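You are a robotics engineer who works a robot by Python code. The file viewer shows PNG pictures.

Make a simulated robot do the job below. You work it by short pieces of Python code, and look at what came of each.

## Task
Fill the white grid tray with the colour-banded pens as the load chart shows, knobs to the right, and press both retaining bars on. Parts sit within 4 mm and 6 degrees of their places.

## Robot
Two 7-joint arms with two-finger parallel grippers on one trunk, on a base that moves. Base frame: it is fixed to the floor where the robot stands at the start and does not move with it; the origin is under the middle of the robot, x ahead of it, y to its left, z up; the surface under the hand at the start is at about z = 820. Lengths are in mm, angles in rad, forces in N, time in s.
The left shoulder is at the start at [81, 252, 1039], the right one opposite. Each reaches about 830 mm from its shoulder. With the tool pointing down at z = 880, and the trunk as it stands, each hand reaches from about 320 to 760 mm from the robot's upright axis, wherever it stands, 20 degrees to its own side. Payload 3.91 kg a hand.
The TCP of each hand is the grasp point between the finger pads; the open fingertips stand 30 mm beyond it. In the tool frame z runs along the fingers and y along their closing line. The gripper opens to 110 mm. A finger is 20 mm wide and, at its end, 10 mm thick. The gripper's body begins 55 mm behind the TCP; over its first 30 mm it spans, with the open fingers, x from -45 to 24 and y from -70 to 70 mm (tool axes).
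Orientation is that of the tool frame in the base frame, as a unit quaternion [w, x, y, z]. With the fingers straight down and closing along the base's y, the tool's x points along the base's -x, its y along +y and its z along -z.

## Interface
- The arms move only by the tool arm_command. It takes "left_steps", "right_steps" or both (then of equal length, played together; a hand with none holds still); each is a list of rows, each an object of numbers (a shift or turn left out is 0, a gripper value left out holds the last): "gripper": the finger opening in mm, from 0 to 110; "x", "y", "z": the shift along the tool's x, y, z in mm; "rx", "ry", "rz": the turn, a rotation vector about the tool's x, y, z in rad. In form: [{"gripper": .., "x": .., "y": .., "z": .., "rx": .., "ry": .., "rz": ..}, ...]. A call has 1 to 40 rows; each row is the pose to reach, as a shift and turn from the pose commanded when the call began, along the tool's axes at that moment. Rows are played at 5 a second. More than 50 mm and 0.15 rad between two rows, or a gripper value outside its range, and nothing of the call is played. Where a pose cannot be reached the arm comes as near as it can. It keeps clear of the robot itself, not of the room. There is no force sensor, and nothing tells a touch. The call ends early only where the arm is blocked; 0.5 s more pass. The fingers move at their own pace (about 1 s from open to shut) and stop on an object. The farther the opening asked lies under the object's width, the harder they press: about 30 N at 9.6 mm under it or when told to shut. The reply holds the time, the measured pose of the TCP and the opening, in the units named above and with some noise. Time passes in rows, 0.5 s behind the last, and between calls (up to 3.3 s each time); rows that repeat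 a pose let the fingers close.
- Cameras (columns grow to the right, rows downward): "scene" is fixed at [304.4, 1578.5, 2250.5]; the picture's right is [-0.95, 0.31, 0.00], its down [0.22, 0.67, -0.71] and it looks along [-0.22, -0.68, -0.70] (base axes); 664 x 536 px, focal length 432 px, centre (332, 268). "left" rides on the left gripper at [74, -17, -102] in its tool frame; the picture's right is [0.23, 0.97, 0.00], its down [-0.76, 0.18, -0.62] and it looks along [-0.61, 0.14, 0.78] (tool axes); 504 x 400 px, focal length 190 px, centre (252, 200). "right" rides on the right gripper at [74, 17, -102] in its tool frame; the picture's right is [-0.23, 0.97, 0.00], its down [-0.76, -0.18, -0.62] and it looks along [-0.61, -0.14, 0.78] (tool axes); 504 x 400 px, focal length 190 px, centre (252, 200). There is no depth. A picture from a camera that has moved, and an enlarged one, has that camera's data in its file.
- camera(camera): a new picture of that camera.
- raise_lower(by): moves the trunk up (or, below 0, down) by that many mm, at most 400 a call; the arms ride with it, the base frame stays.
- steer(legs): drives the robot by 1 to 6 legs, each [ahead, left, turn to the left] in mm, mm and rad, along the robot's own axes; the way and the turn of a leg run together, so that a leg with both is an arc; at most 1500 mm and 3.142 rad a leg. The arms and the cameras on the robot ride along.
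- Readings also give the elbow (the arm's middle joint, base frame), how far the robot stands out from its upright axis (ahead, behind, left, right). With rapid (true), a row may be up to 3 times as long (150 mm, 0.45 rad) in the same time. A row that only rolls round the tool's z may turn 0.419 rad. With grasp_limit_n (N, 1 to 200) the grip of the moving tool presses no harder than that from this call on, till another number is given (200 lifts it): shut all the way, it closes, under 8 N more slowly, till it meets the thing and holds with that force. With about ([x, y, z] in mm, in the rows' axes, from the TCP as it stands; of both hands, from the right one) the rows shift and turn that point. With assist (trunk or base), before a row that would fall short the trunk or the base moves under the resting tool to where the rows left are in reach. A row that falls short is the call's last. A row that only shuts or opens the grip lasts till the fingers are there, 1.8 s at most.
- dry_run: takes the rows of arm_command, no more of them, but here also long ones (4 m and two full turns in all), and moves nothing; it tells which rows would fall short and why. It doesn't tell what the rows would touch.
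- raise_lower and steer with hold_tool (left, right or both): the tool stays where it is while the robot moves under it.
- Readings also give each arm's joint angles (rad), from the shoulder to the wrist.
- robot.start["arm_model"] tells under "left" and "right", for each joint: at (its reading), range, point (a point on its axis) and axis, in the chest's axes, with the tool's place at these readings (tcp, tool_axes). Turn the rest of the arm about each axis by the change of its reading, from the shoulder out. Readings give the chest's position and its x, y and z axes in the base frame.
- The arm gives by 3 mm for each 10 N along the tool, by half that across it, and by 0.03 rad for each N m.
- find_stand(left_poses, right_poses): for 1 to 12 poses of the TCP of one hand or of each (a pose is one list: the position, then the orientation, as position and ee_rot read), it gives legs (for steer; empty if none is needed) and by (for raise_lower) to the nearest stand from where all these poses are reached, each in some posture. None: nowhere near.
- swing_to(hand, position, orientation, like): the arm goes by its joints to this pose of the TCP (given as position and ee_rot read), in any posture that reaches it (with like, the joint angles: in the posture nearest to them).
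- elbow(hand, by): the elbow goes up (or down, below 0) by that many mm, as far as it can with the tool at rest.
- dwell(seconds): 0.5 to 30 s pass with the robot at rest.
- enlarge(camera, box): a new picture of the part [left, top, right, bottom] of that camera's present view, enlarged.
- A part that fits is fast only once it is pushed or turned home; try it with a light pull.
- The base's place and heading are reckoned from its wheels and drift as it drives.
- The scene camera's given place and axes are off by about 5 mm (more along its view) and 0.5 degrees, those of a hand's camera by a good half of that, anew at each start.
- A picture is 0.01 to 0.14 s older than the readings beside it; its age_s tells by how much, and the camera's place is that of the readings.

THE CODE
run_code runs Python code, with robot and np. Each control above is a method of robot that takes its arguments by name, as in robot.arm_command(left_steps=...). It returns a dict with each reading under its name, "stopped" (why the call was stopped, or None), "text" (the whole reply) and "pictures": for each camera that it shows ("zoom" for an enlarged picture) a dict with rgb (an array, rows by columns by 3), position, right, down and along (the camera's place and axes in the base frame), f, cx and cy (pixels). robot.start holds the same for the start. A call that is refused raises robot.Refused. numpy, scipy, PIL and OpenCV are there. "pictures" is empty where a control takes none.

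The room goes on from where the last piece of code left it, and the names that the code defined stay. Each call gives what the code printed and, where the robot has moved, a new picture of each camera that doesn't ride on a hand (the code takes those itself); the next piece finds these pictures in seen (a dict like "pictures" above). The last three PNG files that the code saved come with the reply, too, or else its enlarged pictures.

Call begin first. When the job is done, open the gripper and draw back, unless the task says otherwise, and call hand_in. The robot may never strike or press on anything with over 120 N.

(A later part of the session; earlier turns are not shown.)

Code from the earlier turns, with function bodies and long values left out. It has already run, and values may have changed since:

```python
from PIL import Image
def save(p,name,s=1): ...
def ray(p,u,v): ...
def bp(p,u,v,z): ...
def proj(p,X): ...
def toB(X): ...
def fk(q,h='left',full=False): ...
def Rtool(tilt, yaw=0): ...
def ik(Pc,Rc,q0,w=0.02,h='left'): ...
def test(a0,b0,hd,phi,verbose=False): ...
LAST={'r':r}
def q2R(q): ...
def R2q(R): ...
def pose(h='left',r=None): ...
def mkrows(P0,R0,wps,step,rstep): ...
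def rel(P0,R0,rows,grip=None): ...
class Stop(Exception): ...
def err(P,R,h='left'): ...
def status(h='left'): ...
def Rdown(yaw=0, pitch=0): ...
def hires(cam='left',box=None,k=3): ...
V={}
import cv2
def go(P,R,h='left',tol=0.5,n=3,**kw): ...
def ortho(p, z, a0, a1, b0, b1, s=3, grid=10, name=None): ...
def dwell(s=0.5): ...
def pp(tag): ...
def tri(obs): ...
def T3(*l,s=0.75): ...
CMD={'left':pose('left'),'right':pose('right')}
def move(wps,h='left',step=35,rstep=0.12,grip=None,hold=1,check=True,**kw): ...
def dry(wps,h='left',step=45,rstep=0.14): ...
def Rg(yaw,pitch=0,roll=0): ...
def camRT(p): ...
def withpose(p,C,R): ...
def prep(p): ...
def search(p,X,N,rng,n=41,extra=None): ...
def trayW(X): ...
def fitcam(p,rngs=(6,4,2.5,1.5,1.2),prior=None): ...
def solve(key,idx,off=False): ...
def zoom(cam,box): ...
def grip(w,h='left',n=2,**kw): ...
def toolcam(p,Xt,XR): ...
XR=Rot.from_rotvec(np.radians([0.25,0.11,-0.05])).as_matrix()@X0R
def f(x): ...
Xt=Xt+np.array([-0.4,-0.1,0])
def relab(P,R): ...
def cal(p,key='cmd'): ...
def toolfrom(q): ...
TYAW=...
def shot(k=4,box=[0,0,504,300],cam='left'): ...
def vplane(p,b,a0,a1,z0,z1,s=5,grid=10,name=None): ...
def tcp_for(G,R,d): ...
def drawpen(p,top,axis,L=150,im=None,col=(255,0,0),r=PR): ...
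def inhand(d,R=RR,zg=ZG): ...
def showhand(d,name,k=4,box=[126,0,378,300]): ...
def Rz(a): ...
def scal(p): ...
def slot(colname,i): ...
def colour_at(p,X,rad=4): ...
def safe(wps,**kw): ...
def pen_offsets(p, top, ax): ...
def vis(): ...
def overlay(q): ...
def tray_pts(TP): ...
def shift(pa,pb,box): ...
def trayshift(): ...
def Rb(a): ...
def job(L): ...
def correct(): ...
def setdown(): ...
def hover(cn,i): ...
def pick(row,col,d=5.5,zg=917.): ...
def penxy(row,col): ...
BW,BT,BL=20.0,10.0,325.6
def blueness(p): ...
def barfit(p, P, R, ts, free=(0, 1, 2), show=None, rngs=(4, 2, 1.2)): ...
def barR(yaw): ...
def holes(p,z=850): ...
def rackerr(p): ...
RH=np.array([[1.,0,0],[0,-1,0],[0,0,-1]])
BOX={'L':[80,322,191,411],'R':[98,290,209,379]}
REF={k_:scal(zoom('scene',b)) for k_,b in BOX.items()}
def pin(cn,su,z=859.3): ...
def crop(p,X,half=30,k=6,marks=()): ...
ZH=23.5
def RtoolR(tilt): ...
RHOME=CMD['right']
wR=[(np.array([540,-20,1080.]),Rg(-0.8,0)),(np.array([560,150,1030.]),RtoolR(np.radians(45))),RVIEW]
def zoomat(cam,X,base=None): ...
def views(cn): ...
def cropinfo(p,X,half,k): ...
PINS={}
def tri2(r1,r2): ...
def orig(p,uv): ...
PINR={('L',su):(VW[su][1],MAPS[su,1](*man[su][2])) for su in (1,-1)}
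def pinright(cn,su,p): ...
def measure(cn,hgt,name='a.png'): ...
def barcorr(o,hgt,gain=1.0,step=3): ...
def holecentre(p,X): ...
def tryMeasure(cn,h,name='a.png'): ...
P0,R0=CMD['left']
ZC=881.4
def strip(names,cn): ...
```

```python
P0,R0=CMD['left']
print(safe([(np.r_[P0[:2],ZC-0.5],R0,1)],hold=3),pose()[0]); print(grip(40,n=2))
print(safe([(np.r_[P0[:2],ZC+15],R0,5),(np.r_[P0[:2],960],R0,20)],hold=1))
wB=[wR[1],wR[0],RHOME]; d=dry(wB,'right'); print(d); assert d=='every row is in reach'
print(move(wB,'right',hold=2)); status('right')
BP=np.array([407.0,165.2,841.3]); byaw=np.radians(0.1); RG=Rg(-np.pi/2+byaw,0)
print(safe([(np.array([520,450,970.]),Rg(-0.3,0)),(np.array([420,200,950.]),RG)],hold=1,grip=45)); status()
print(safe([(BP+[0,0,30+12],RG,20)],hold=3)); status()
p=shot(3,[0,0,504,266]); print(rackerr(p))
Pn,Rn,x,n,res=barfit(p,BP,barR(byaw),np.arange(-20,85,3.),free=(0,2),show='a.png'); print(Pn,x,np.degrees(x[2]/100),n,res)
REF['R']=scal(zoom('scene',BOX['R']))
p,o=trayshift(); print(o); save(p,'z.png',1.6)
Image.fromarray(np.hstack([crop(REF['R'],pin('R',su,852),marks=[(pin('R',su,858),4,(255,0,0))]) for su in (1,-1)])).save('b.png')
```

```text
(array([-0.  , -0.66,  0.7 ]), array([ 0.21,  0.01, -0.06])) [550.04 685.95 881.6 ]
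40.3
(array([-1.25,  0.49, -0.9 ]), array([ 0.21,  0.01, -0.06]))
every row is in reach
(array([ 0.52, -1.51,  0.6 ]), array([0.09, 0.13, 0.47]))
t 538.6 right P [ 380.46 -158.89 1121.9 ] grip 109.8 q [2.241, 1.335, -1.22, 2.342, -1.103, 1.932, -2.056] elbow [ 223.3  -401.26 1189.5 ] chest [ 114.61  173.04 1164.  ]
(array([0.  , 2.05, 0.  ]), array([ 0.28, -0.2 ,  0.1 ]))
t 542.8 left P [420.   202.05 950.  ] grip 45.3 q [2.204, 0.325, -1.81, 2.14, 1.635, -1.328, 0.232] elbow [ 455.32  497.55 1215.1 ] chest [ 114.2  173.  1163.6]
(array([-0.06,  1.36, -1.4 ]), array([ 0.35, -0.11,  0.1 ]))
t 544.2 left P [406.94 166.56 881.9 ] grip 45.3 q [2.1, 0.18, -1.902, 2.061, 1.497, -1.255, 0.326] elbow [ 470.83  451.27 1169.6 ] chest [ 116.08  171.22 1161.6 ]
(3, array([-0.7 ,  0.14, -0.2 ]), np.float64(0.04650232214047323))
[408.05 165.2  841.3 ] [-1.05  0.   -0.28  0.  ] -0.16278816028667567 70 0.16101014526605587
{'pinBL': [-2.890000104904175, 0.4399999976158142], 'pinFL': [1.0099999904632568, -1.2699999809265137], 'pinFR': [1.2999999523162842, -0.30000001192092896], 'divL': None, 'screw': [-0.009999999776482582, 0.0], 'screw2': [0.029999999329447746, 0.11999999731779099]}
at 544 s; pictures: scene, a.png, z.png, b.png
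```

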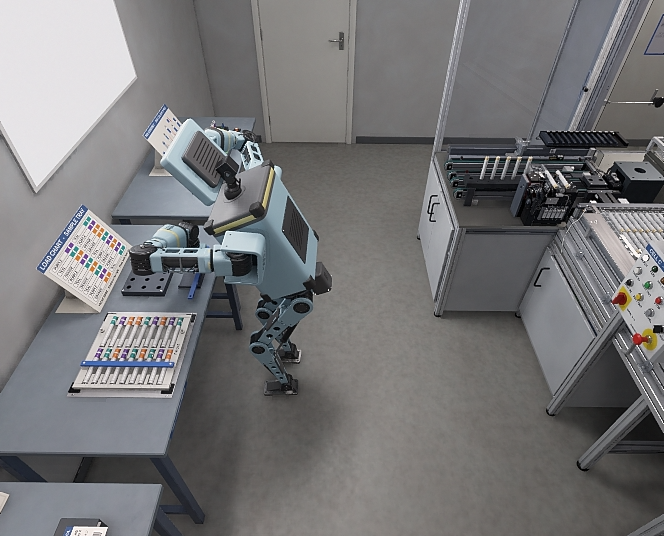

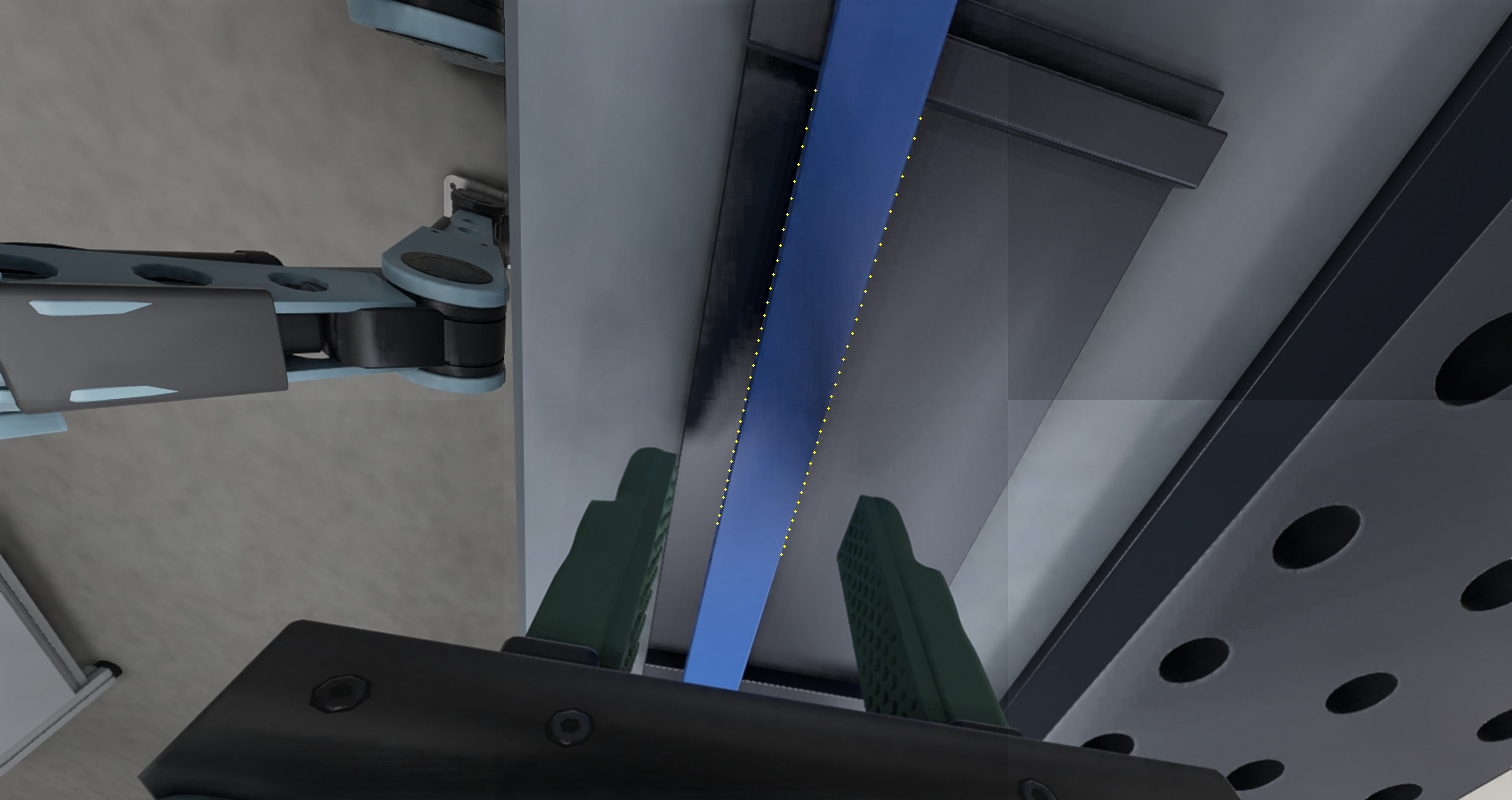

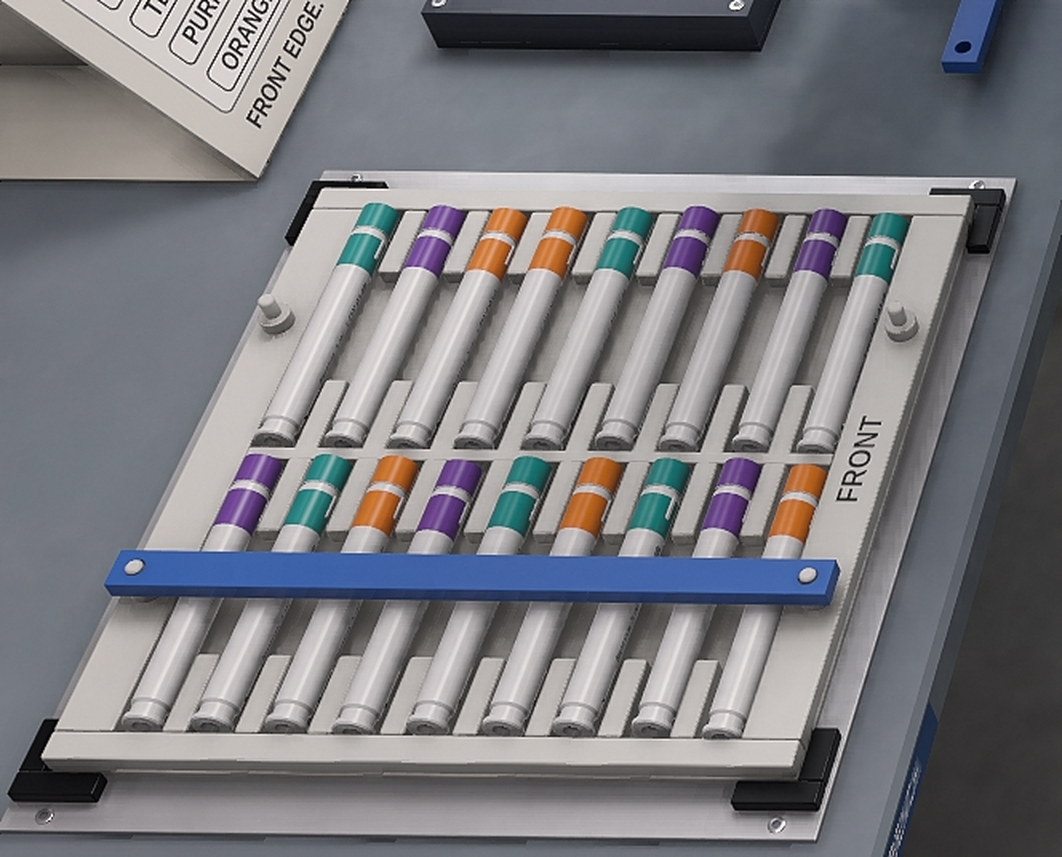

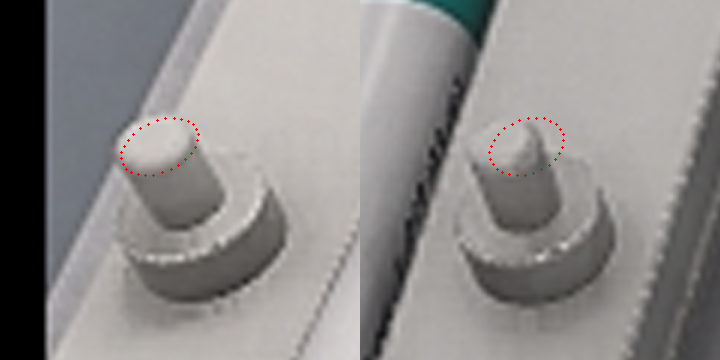

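```python
for su,(x,y) in {1:(156,139),-1:(149,141)}.items():
    u,v=proj(REF['R'],pin('R',su,852)); PINS['R',su]=ray(REF['R'],u-30+x/6,v-30+y/6)
BOX['R']=[94,284,205,373]
byaw=np.radians(0.0); RG=Rg(-np.pi/2+byaw,0); Pg=np.array([407.7,164.8,864.2])
print(safe([(Pg+[0,0,12],RG,6),(Pg,RG,4)],hold=3))
p=shot(3,[0,0,504,266]); print(rackerr(p)); print(barfit(p,BP,barR(byaw),np.arange(-20,85,3.),free=(0,2))[::2])
g=grip(0,n=2,grasp_limit_n=50); print(g); assert 18<g<21
print(safe([(Pg+[0,0,10],RG,4),(Pg+[0,0,70],RG,15)],hold=3)); status()
p=shot(3,[0,0,504,266]); ph=withpose(p,Xt,XR)
for fr in ((0,2),(0,1,2,3)):
    o=barfit(ph,np.array([0,0,22.5]),RH,np.r_[np.arange(15,85,2.),np.arange(-32,-12,2.)],free=fr); print(o[0],np.degrees(o[2][2:]/100),o[3],o[4])
RP=Rg(TYAW+np.radians(0.2),0)
Ph=np.r_[((pin('R',1)+pin('R',-1))/2)[:2],859.3+14+BT+ZH]
w=[(np.array([490,230,960.]),RG),(np.array([555,450,960.]),Rg(-0.3,0)),(np.r_[Ph[:2],950],RP),(Ph,RP,10)]
print(safe(w,step=25,rstep=0.08,hold=3)); status()
RVIEW=(np.array([540,250,955.]),RtoolR(np.radians(80))); wR[1]=(np.array([560,130,1030.]),RtoolR(np.radians(45))); wR[2]=RVIEW
d=dry(wR,'right'); print(d); assert d=='every row is in reach'
print(move(wR,'right',hold=3)); status('right')
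save(zoom('scene',[60,250,220,400]),'z.png',1.5)
VW=views('R'); MAPS={}; rows=[]
for su in (1,-1):
    row=[]
    for j,(half,k) in enumerate(((45,6),(135,2))):
        im,mp=cropinfo(VW[su][j],pin('R',su,864),half,k); MAPS[su,j]=mp; row.append(im)
    rows.append(np.hstack(row))
Image.fromarray(np.vstack(rows)).save('a.png')
```

```text
(array([-0.68,  0.62, -1.7 ]), array([ 0.09, -0.07, -0.06]))
(3, array([-0.6 ,  0.45, -0.69]), np.float64(-0.3294813052971996))
(array([408.37, 165.2 , 841.3 ]), array([-1.37,  0.  ,  0.39,  0.  ]), np.float64(0.18354033526542485))
19.2
(array([-1.9 , -1.06,  0.6 ]), array([ 0.09, -0.07, -0.06]))
t 549.0 left P [405.8  163.74 934.8 ] grip 19.2 q [2.166, 0.197, -1.819, 2.079, 1.607, -1.309, 0.297] elbow [ 464.91  455.58 1205.  ] chest [ 113.71  170.72 1165.9 ]
[ 0.    0.48 22.5 ] [0.1 0. ] 80 0.27022516018456094
[ 0.    0.89 25.38] [0.22 0.59] 80 0.0477969594128275
(array([ 0.08, -1.2 , -0.1 ]), array([-0.11, -0.02,  0.26]))
t 555.7 left P [550.05 524.66 906.7 ] grip 19.2 q [2.229, 1.105, -2.019, 1.868, 1.593, -1.299, 0.759] elbow [ 312.57  709.1  1177.8 ] chest [ 115.61  171.06 1162.  ]
every row is in reach
(array([-2.08, -4.92,  2.6 ]), array([-0.18, -0.01,  0.1 ]))
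t 561.0 right P [537.92 245.08 957.6 ] grip 109.8 q [1.344, 0.456, -1.196, 1.733, -1.157, 0.548, -1.005] elbow [ 380.01 -206.11  968.7 ] chest [ 115.61  171.06 1162.1 ]
at 561 s; pictures: scene, z.png, a.png
```

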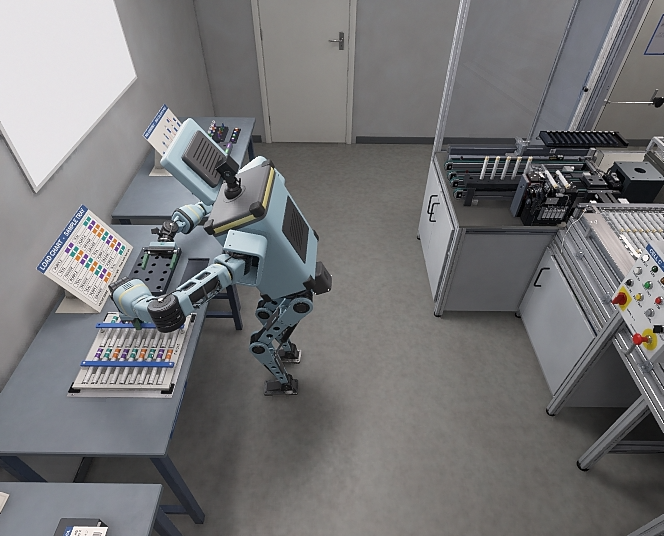

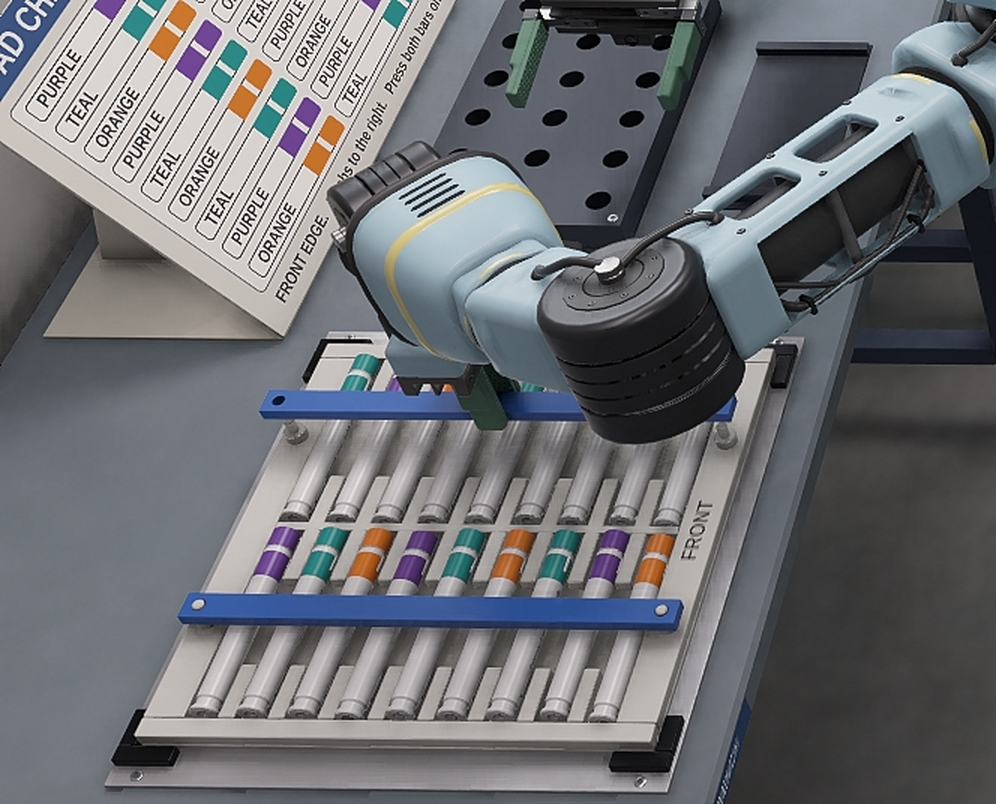

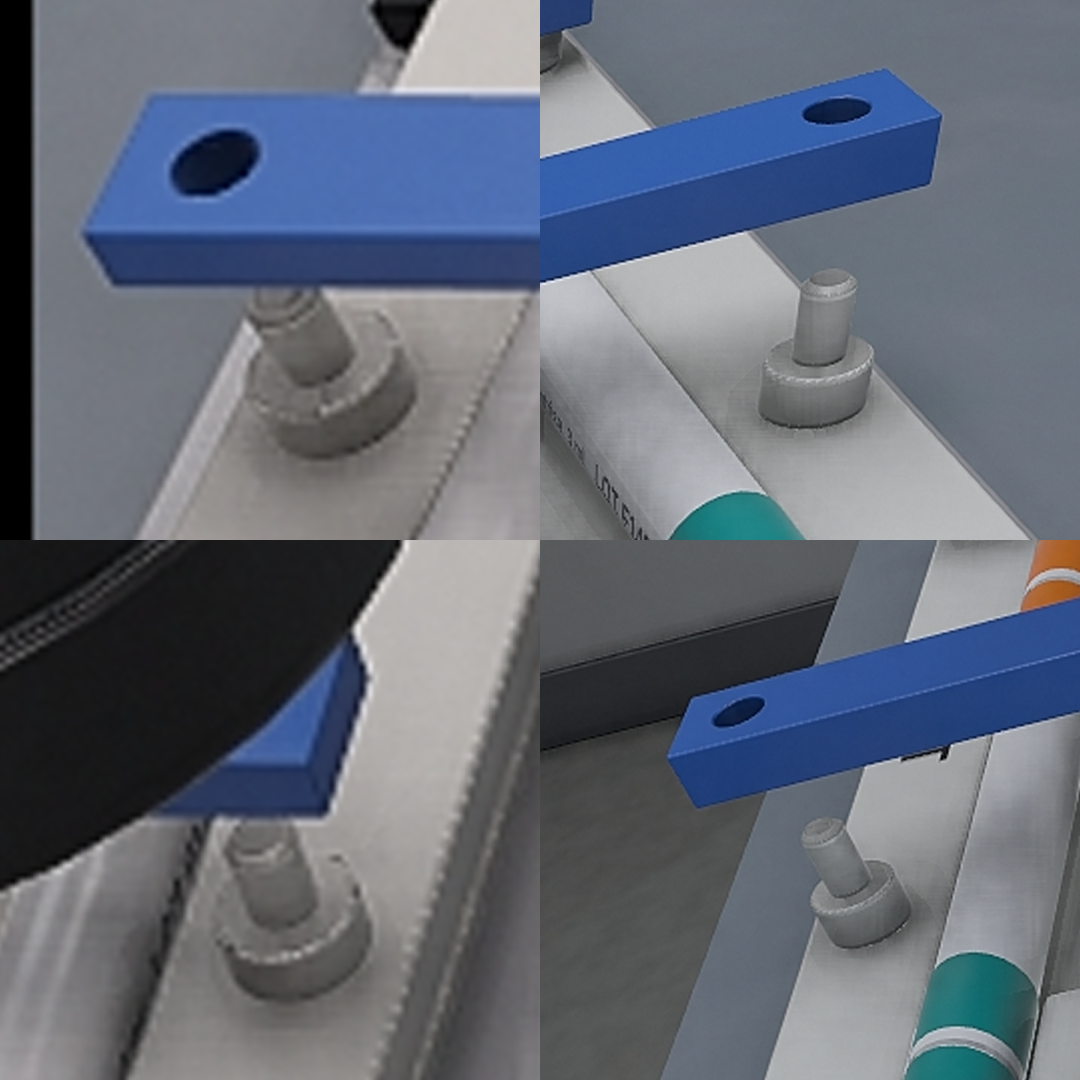

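```python
for su,xy in {1:(289,281),-1:(282,290)}.items(): PINR['R',su]=(VW[su][1],MAPS[su,1](*xy))
LAST['r']=robot.elbow(hand='left',by=30); status(); print(err(*CMD['left']))
o=measure('R',25)
```

```text
t 562.2 left P [549.47 525.73 906.3 ] grip 19.2 q [2.388, 1.044, -2.262, 1.859, 1.665, -1.18, 0.75] elbow [ 318.74  696.41 1213.6 ] chest [ 114.44  171.08 1166.9 ]
(array([-0.5 , -0.13, -0.5 ]), array([-0.09, -0.13,  0.26]))
R 1 hole-pin [-0.68  0.51 27.87] miss -1.48 cc 0.93
R -1 hole-pin [-0.81 -1.59 25.94] miss -1.13 cc 0.92
at 562 s; pictures: scene, a.png
```

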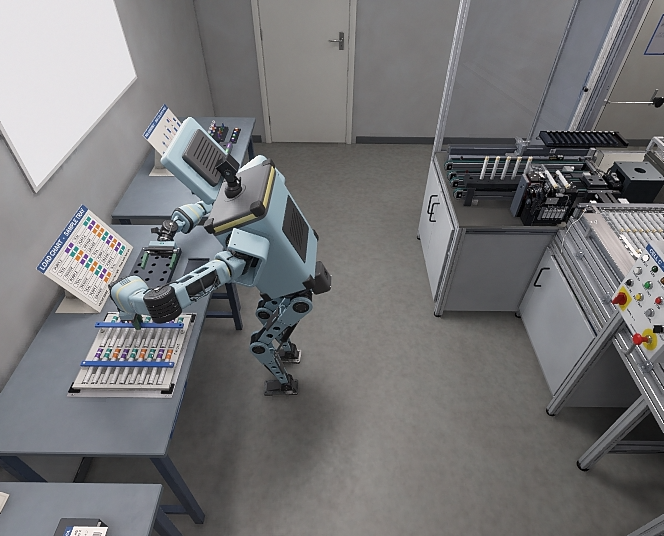

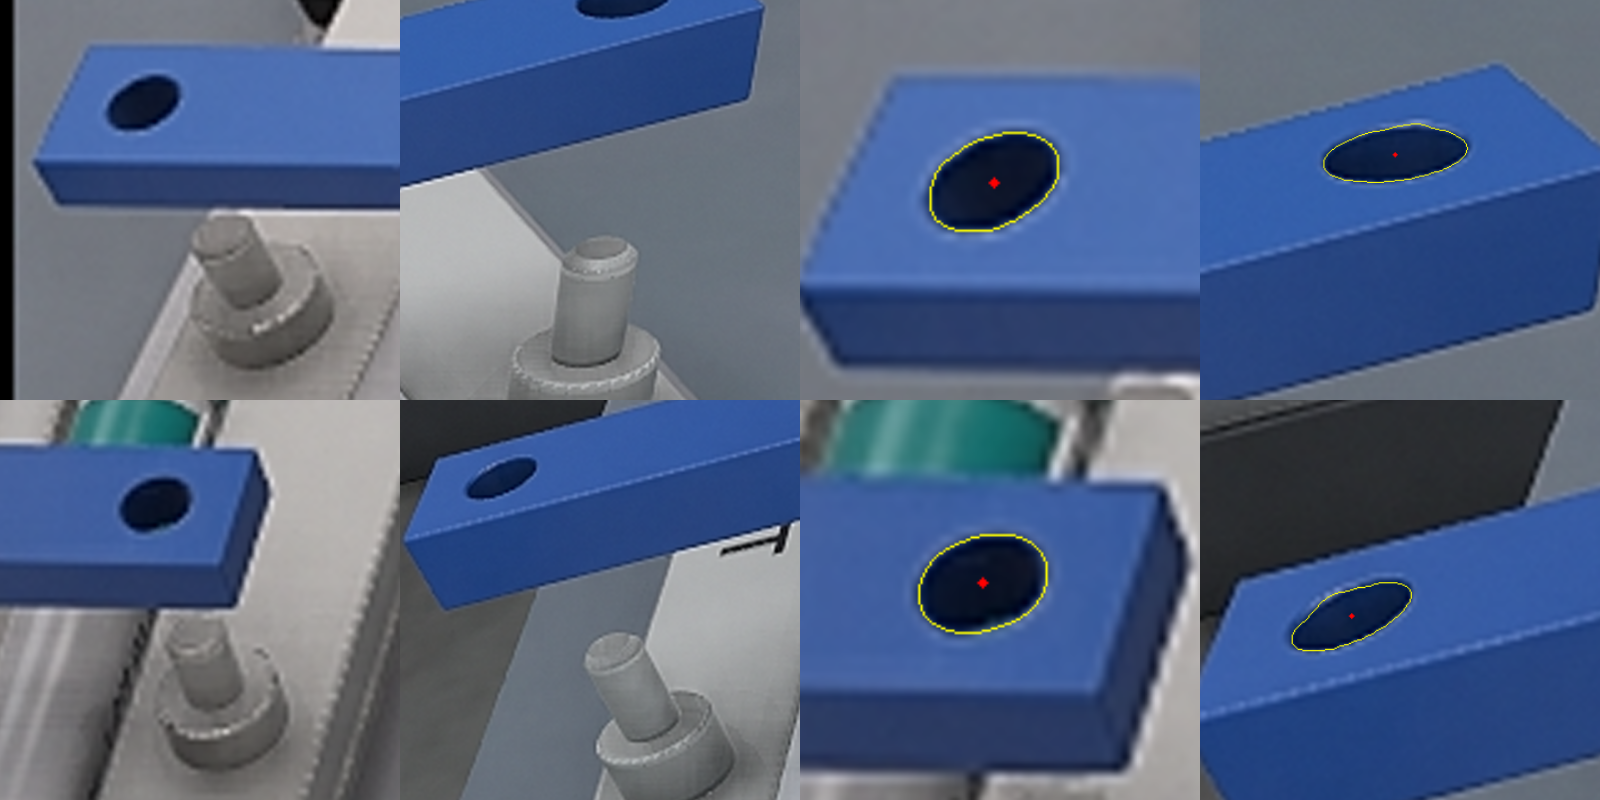

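```python
print(barcorr(o,14,gain=0.85)); o=measure('R',14)
for it in range(3):
    print(barcorr(o,12.2,gain=0.6)); o=measure('R',12)
    if max(np.abs(v[:2]).max() for v in o.values())<0.7: break
p=zoomat('right',CMD['left'][0]-[0,0,25]); save(p,'b.png',2)
```

```text
(array([-0.51, -0.26, -0.3 ]), array([-0.13, -0.19, -0.01]))
R 1 hole-pin [-1.59  0.57 11.38] miss -0.12 cc 0.81
R -1 hole-pin [-1.96  1.16 11.78] miss -0.79 cc 0.86
(array([-0.51,  0.84, -1.81]), array([-0.13, -0.15, -0.07]))
R 1 hole-pin [ 0.34  0.39 12.12] miss -0.23 cc 0.86
R -1 hole-pin [ 0.1   1.15 12.56] miss -0.81 cc 0.89
(array([ 0.02, -0.47, -0.48]), array([-0.13, -0.11, -0.15]))
R 1 hole-pin [ 0.3  -0.62 11.83] miss -0.25 cc 0.80
R -1 hole-pin [ 0.1   0.08 12.29] miss -0.64 cc 0.88
at 566 s; pictures: scene, a.png, b.png
```

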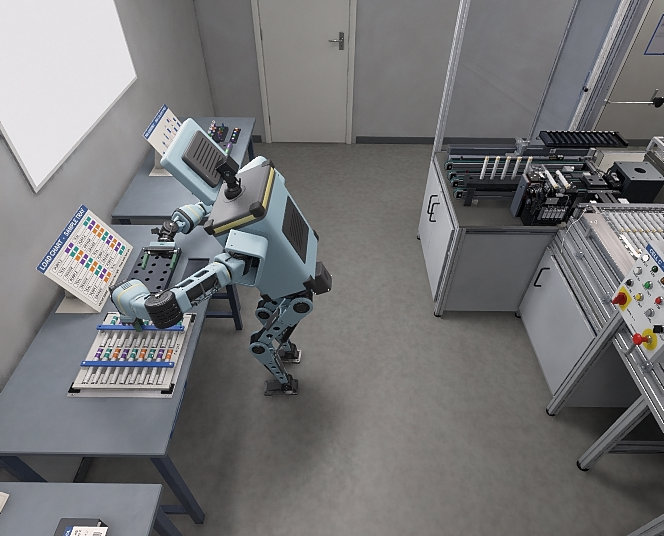

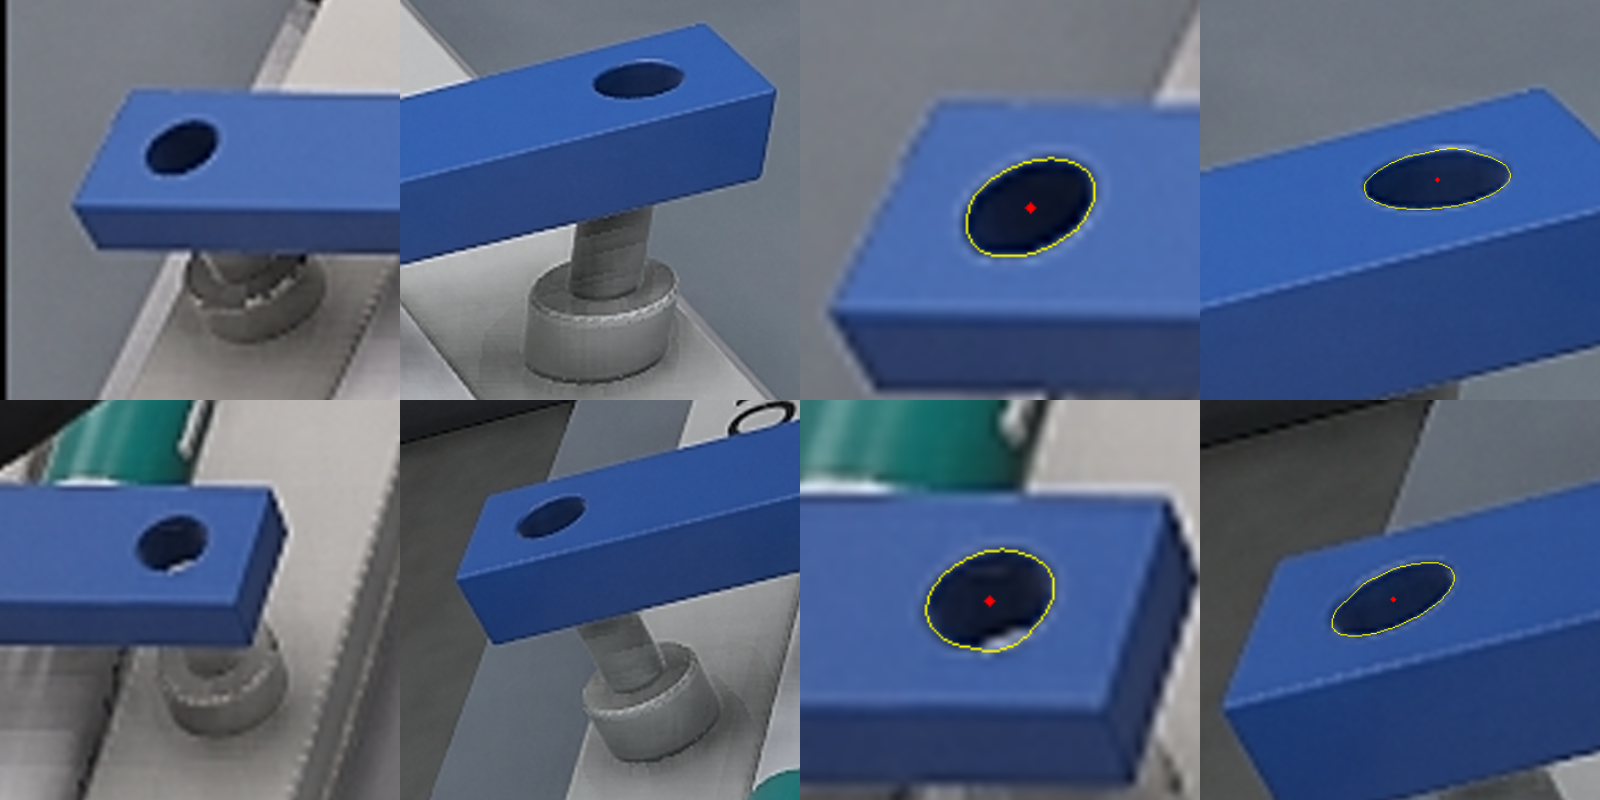

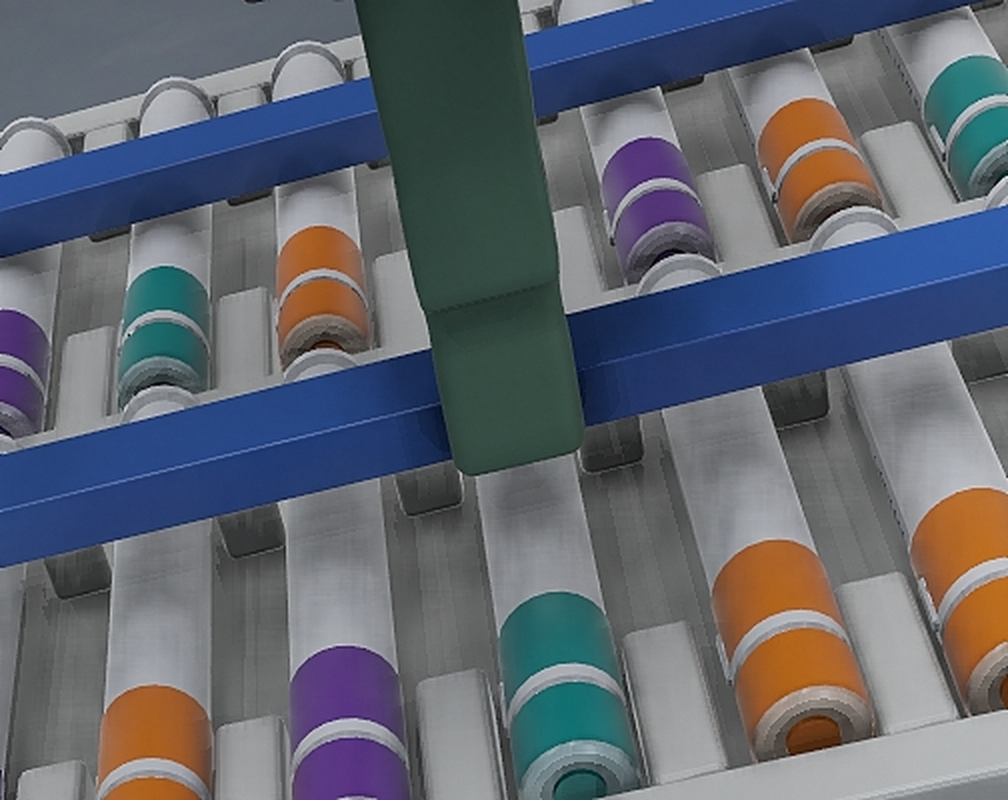

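```python
P0,R0=CMD['left']; print(P0)
print(safe([(P0+[-0.1,0.2,-6],R0,1.5)],hold=3)); o=tryMeasure('R',6,'a.png')
if o and len(o)==2 and max(v[2] for v in o.values())<8.8:
    P0,R0=CMD['left']; h=np.mean([v[2] for v in o.values()])
    print(safe([(P0+[0,0,-(h-1.5)],R0,1.5)],hold=3)); o=tryMeasure('R',1,'b.png'); print(CMD['left'][0])
```

```text
[551.55 525.33 894.38]
(array([1.15, 0.64, 0.32]), array([-0.13, -0.11, -0.15]))
R 1 hole-pin [-0.37  0.57  6.49] miss -0.24 cc 0.61
R -1 hole-pin [-0.51  0.92  6.88] miss -0.70 cc 0.69
(array([-0.1 , -0.  ,  0.71]), array([-0.04,  0.03, -0.04]))
R 1 hole-pin [-0.34  0.71  1.04] miss -0.43 cc 0.28
R -1 hole-pin [-0.3   0.98  1.66] miss -0.38 cc 0.44
[551.45 525.53 883.19]
at 569 s; pictures: scene, a.png, b.png
```

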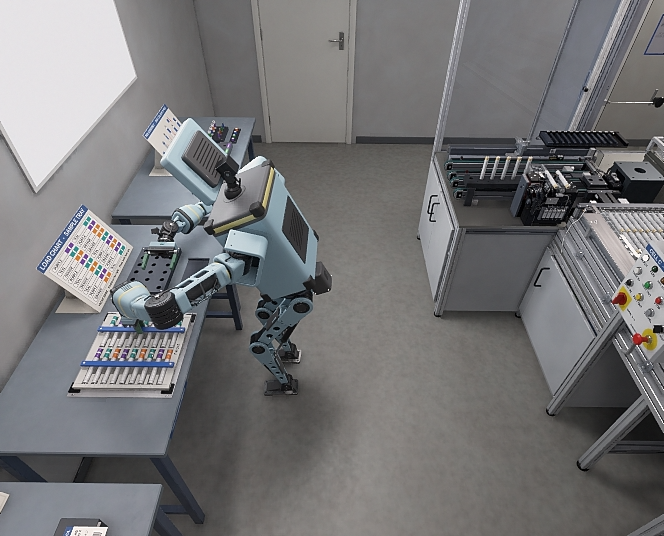

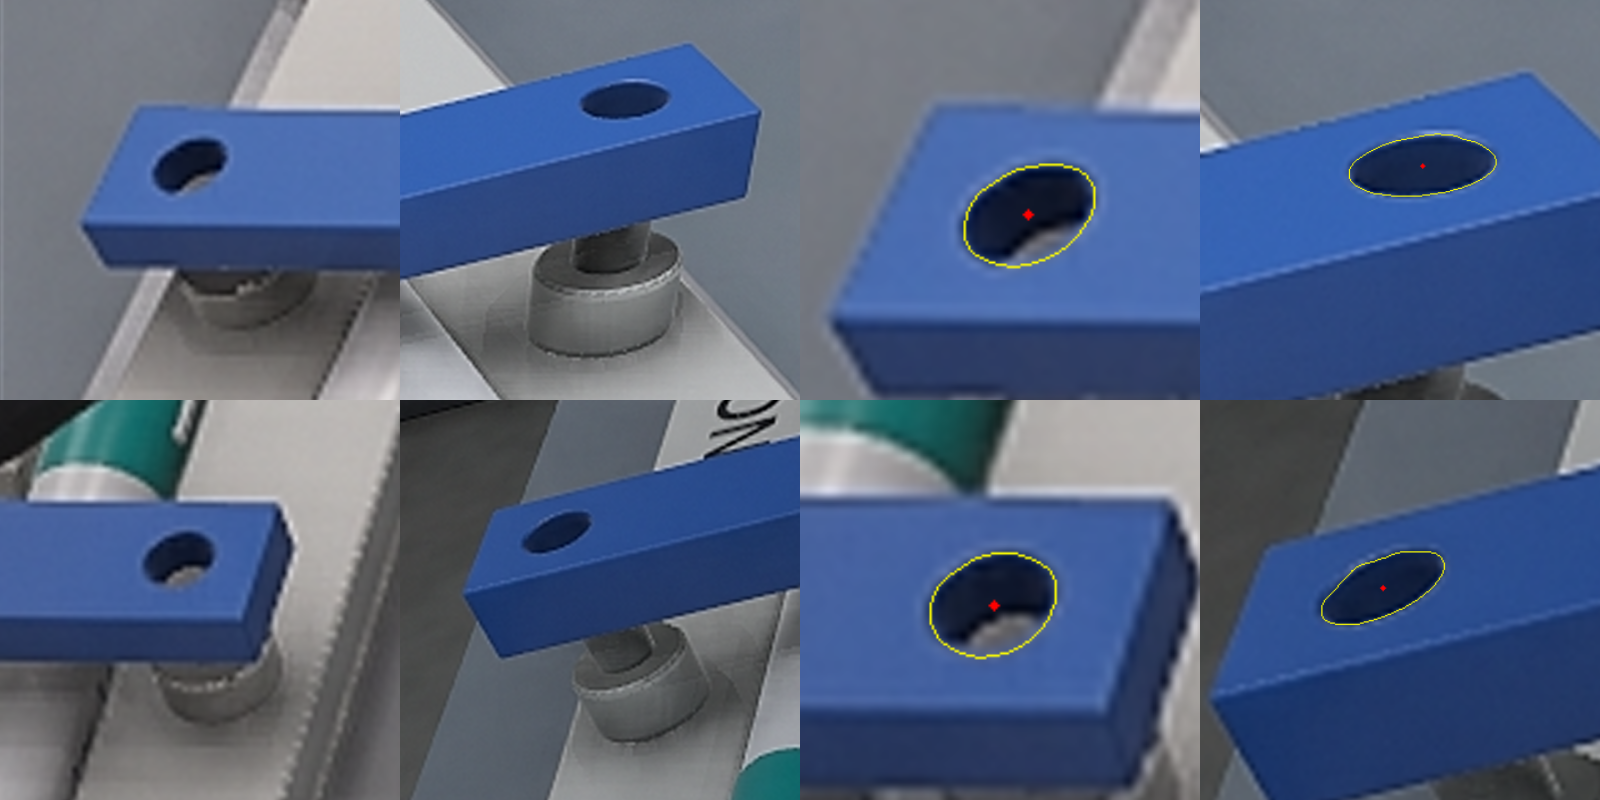

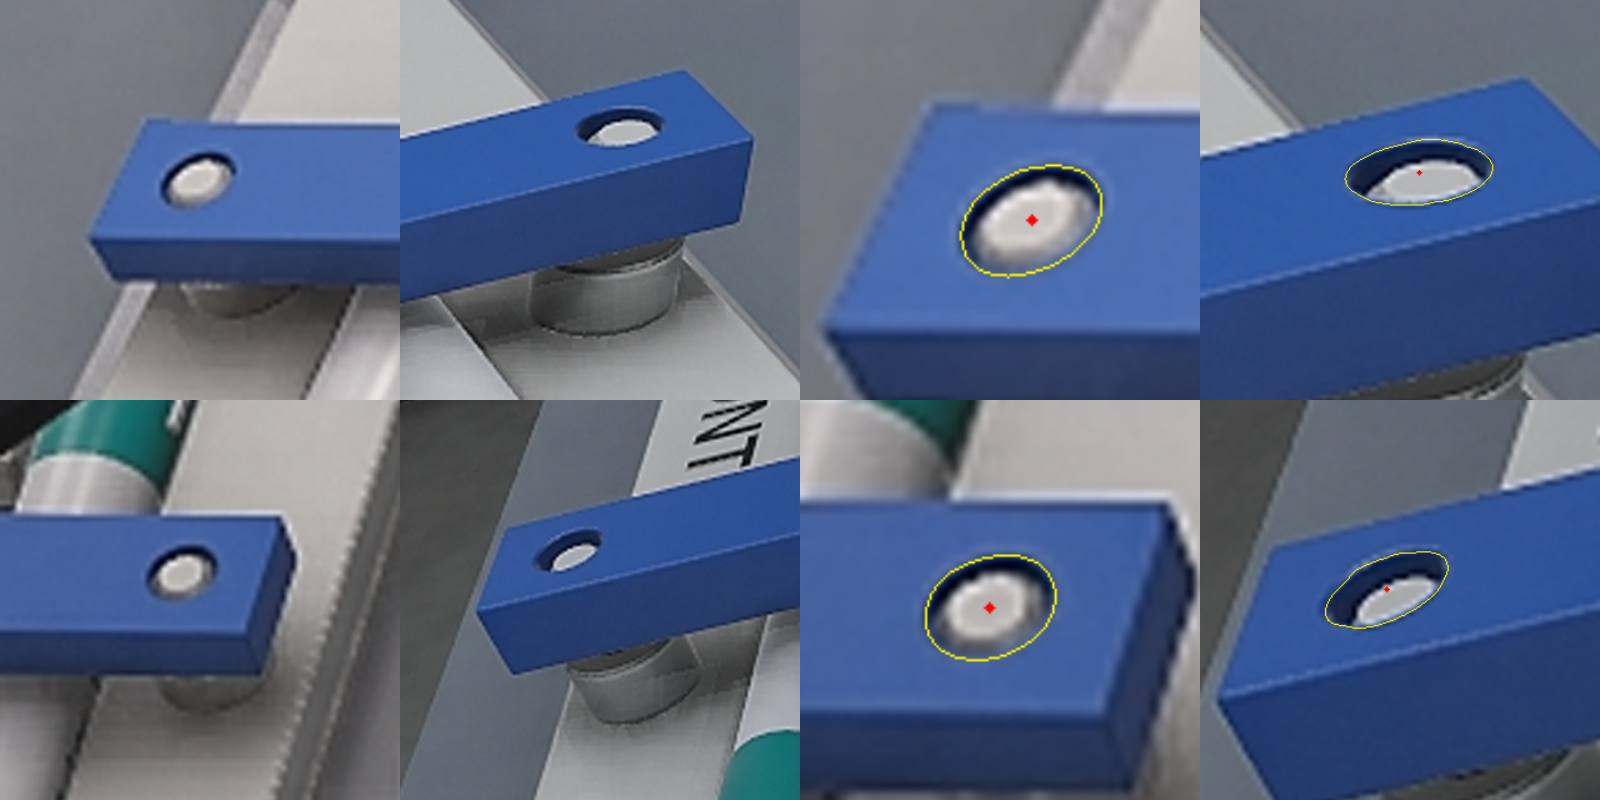

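```python
print(grip(28,n=3)); o=tryMeasure('R',0,'a.png'); print(pose()[0])
p=zoomat('right',CMD['left'][0]-[0,0,25]); save(p,'b.png',2)
```

```text
28.0
R 1 hole-pin [ 3.72 -3.05 -5.3 ] miss 1.12 cc 0.41
R -1 hole-pin [-0.12  0.64 -0.97] miss -0.82 cc 0.38
[551.34 525.53 883.9 ]
at 570 s; pictures: scene, a.png, b.png
```

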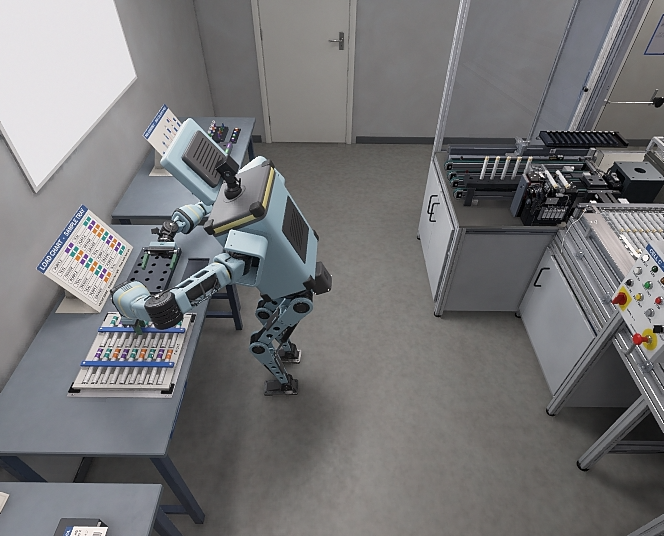

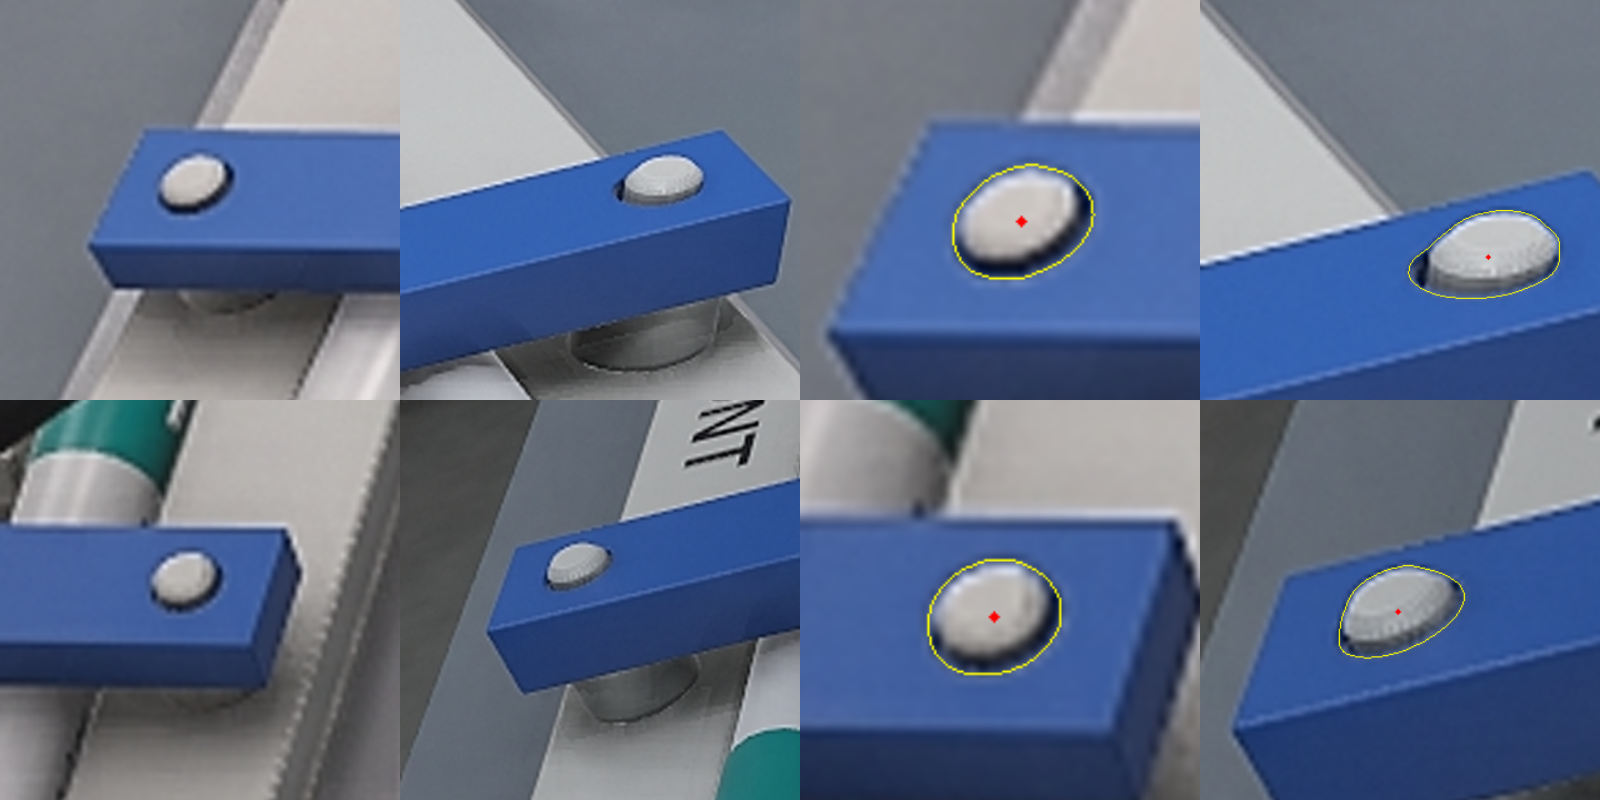

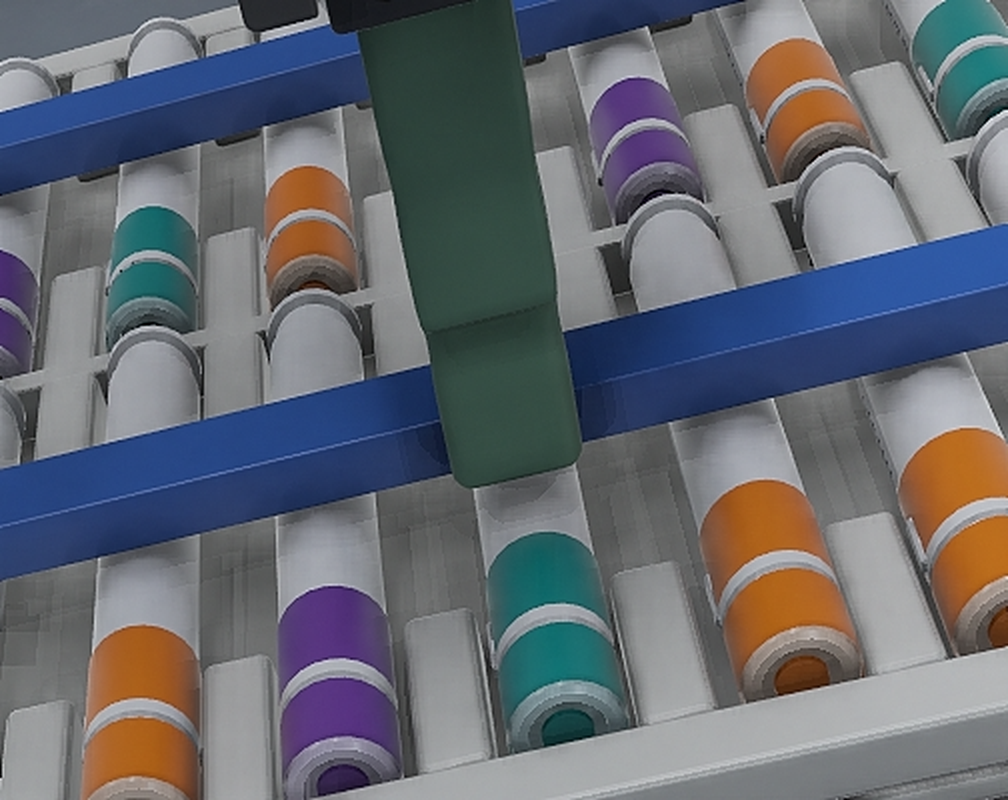

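```python
P0,R0=CMD['left']
safe([(P0+[0,0,-1],R0,1)],hold=2)
g=grip(0,n=2,grasp_limit_n=50); print(g); dwell(0.5); ZC=pose()[0][2]; print(ZC,CMD['left'][0])
print(safe([(np.r_[P0[:2],ZC-8.5],R0,1.5)],hold=5),pose()[0]); V['press']=views('R')
print(safe([(np.r_[P0[:2],ZC],R0,2)],hold=3),pose()[0]); V['rest']=views('R')
print(safe([(np.r_[P0[:2],ZC+2.5],R0,1)],hold=4),pose()[0]); V['pull']=views('R')
Image.fromarray(strip(['press','rest','pull'],'R')).save('a.png')
```

```text
18.8
881.1 [551.45 525.53 882.19]
(array([0.67, 1.43, 9.6 ]), array([ 0.07,  0.05, -0.04])) [552.12 526.96 882.2 ]
(array([0.67, 1.43, 1.1 ]), array([ 0.07,  0.05, -0.04])) [552.12 526.96 882.2 ]
(array([-0.44, -0.86, -1.  ]), array([-0.02, -0.09, -0.27])) [551.   524.67 882.6 ]
at 578 s; pictures: scene, a.png
```

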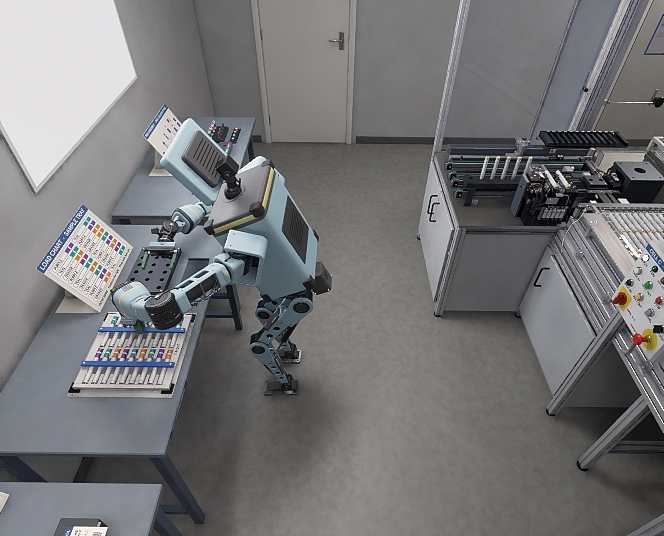

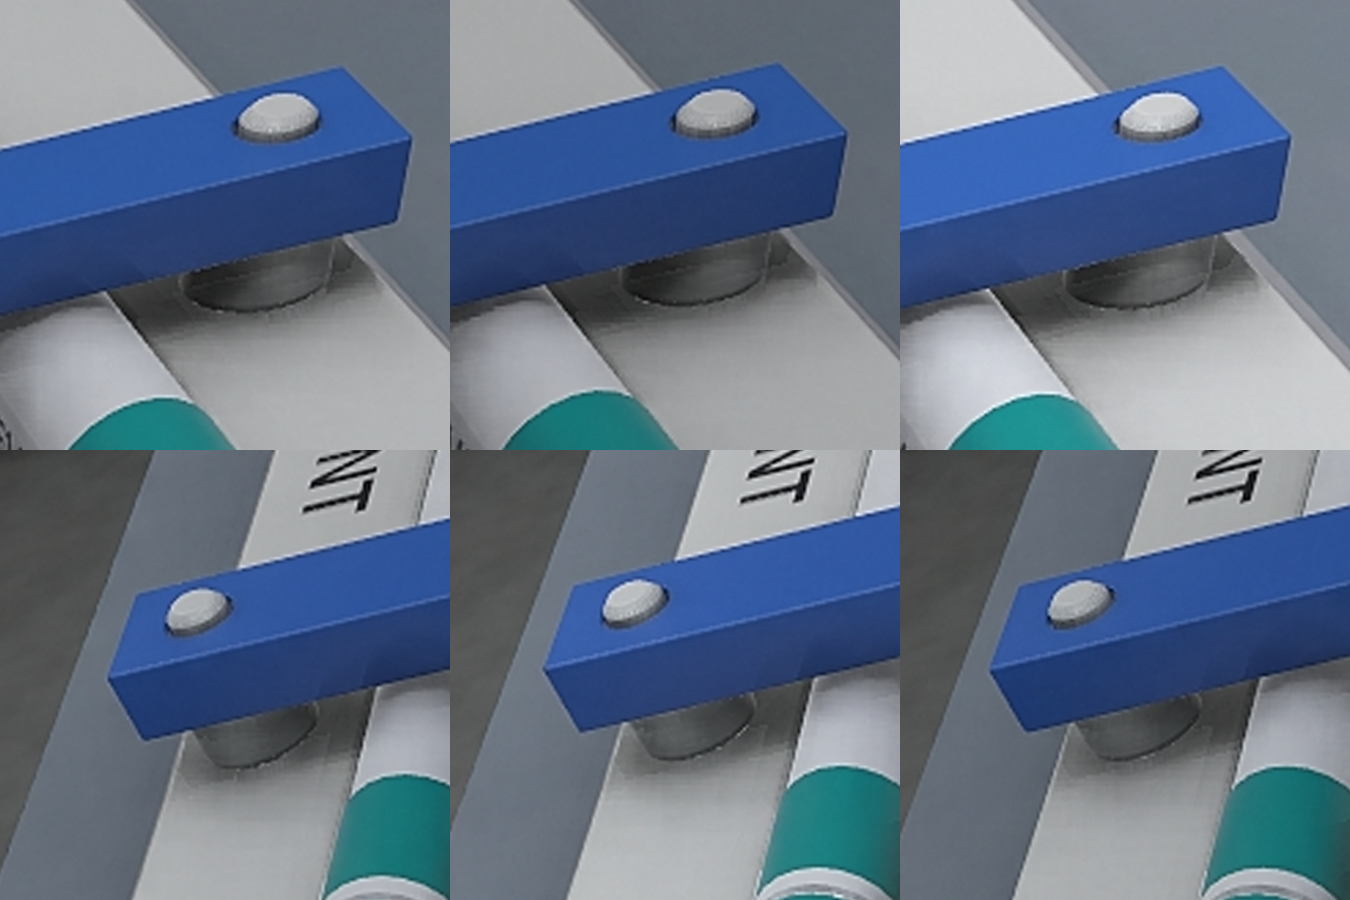

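```python
s0=zoom('scene',[70,290,200,400])
print(safe([(np.r_[P0[:2],885.2],R0,1)],hold=4),pose()[0]); V['pull2']=views('R'); s1=zoom('scene',[70,290,200,400])
print({nm:shift(s0,s1,b).tolist() for nm,b in dict(rimBR=(185,125,225,180),front=(510,255,560,320),barB=(140,175,200,215),screw=(15,500,45,522)).items()})
print(safe([(np.r_[P0[:2],881.3],R0,1)],hold=4),pose()[0]); V['rest2']=views('R')
Image.fromarray(strip(['rest','pull2','rest2'],'R')).save('a.png'); save(s1,'z.png',1.6)
```

```text
(array([-1.15, -0.05, -1.1 ]), array([-0.51,  0.06, -0.04])) [550.3  525.49 884.1 ]
{'rimBR': [-0.800000011920929, -1.8899999856948853], 'front': [0.05999999865889549, -1.3600000143051147], 'barB': [-0.6200000047683716, -1.2000000476837158], 'screw': [-0.009999999776482582, -0.009999999776482582]}
(array([ 0.26,  1.71, -0.3 ]), array([ 0.07,  0.05, -0.04])) [551.7  527.24 881.  ]
at 581 s; pictures: scene, a.png, z.png
```

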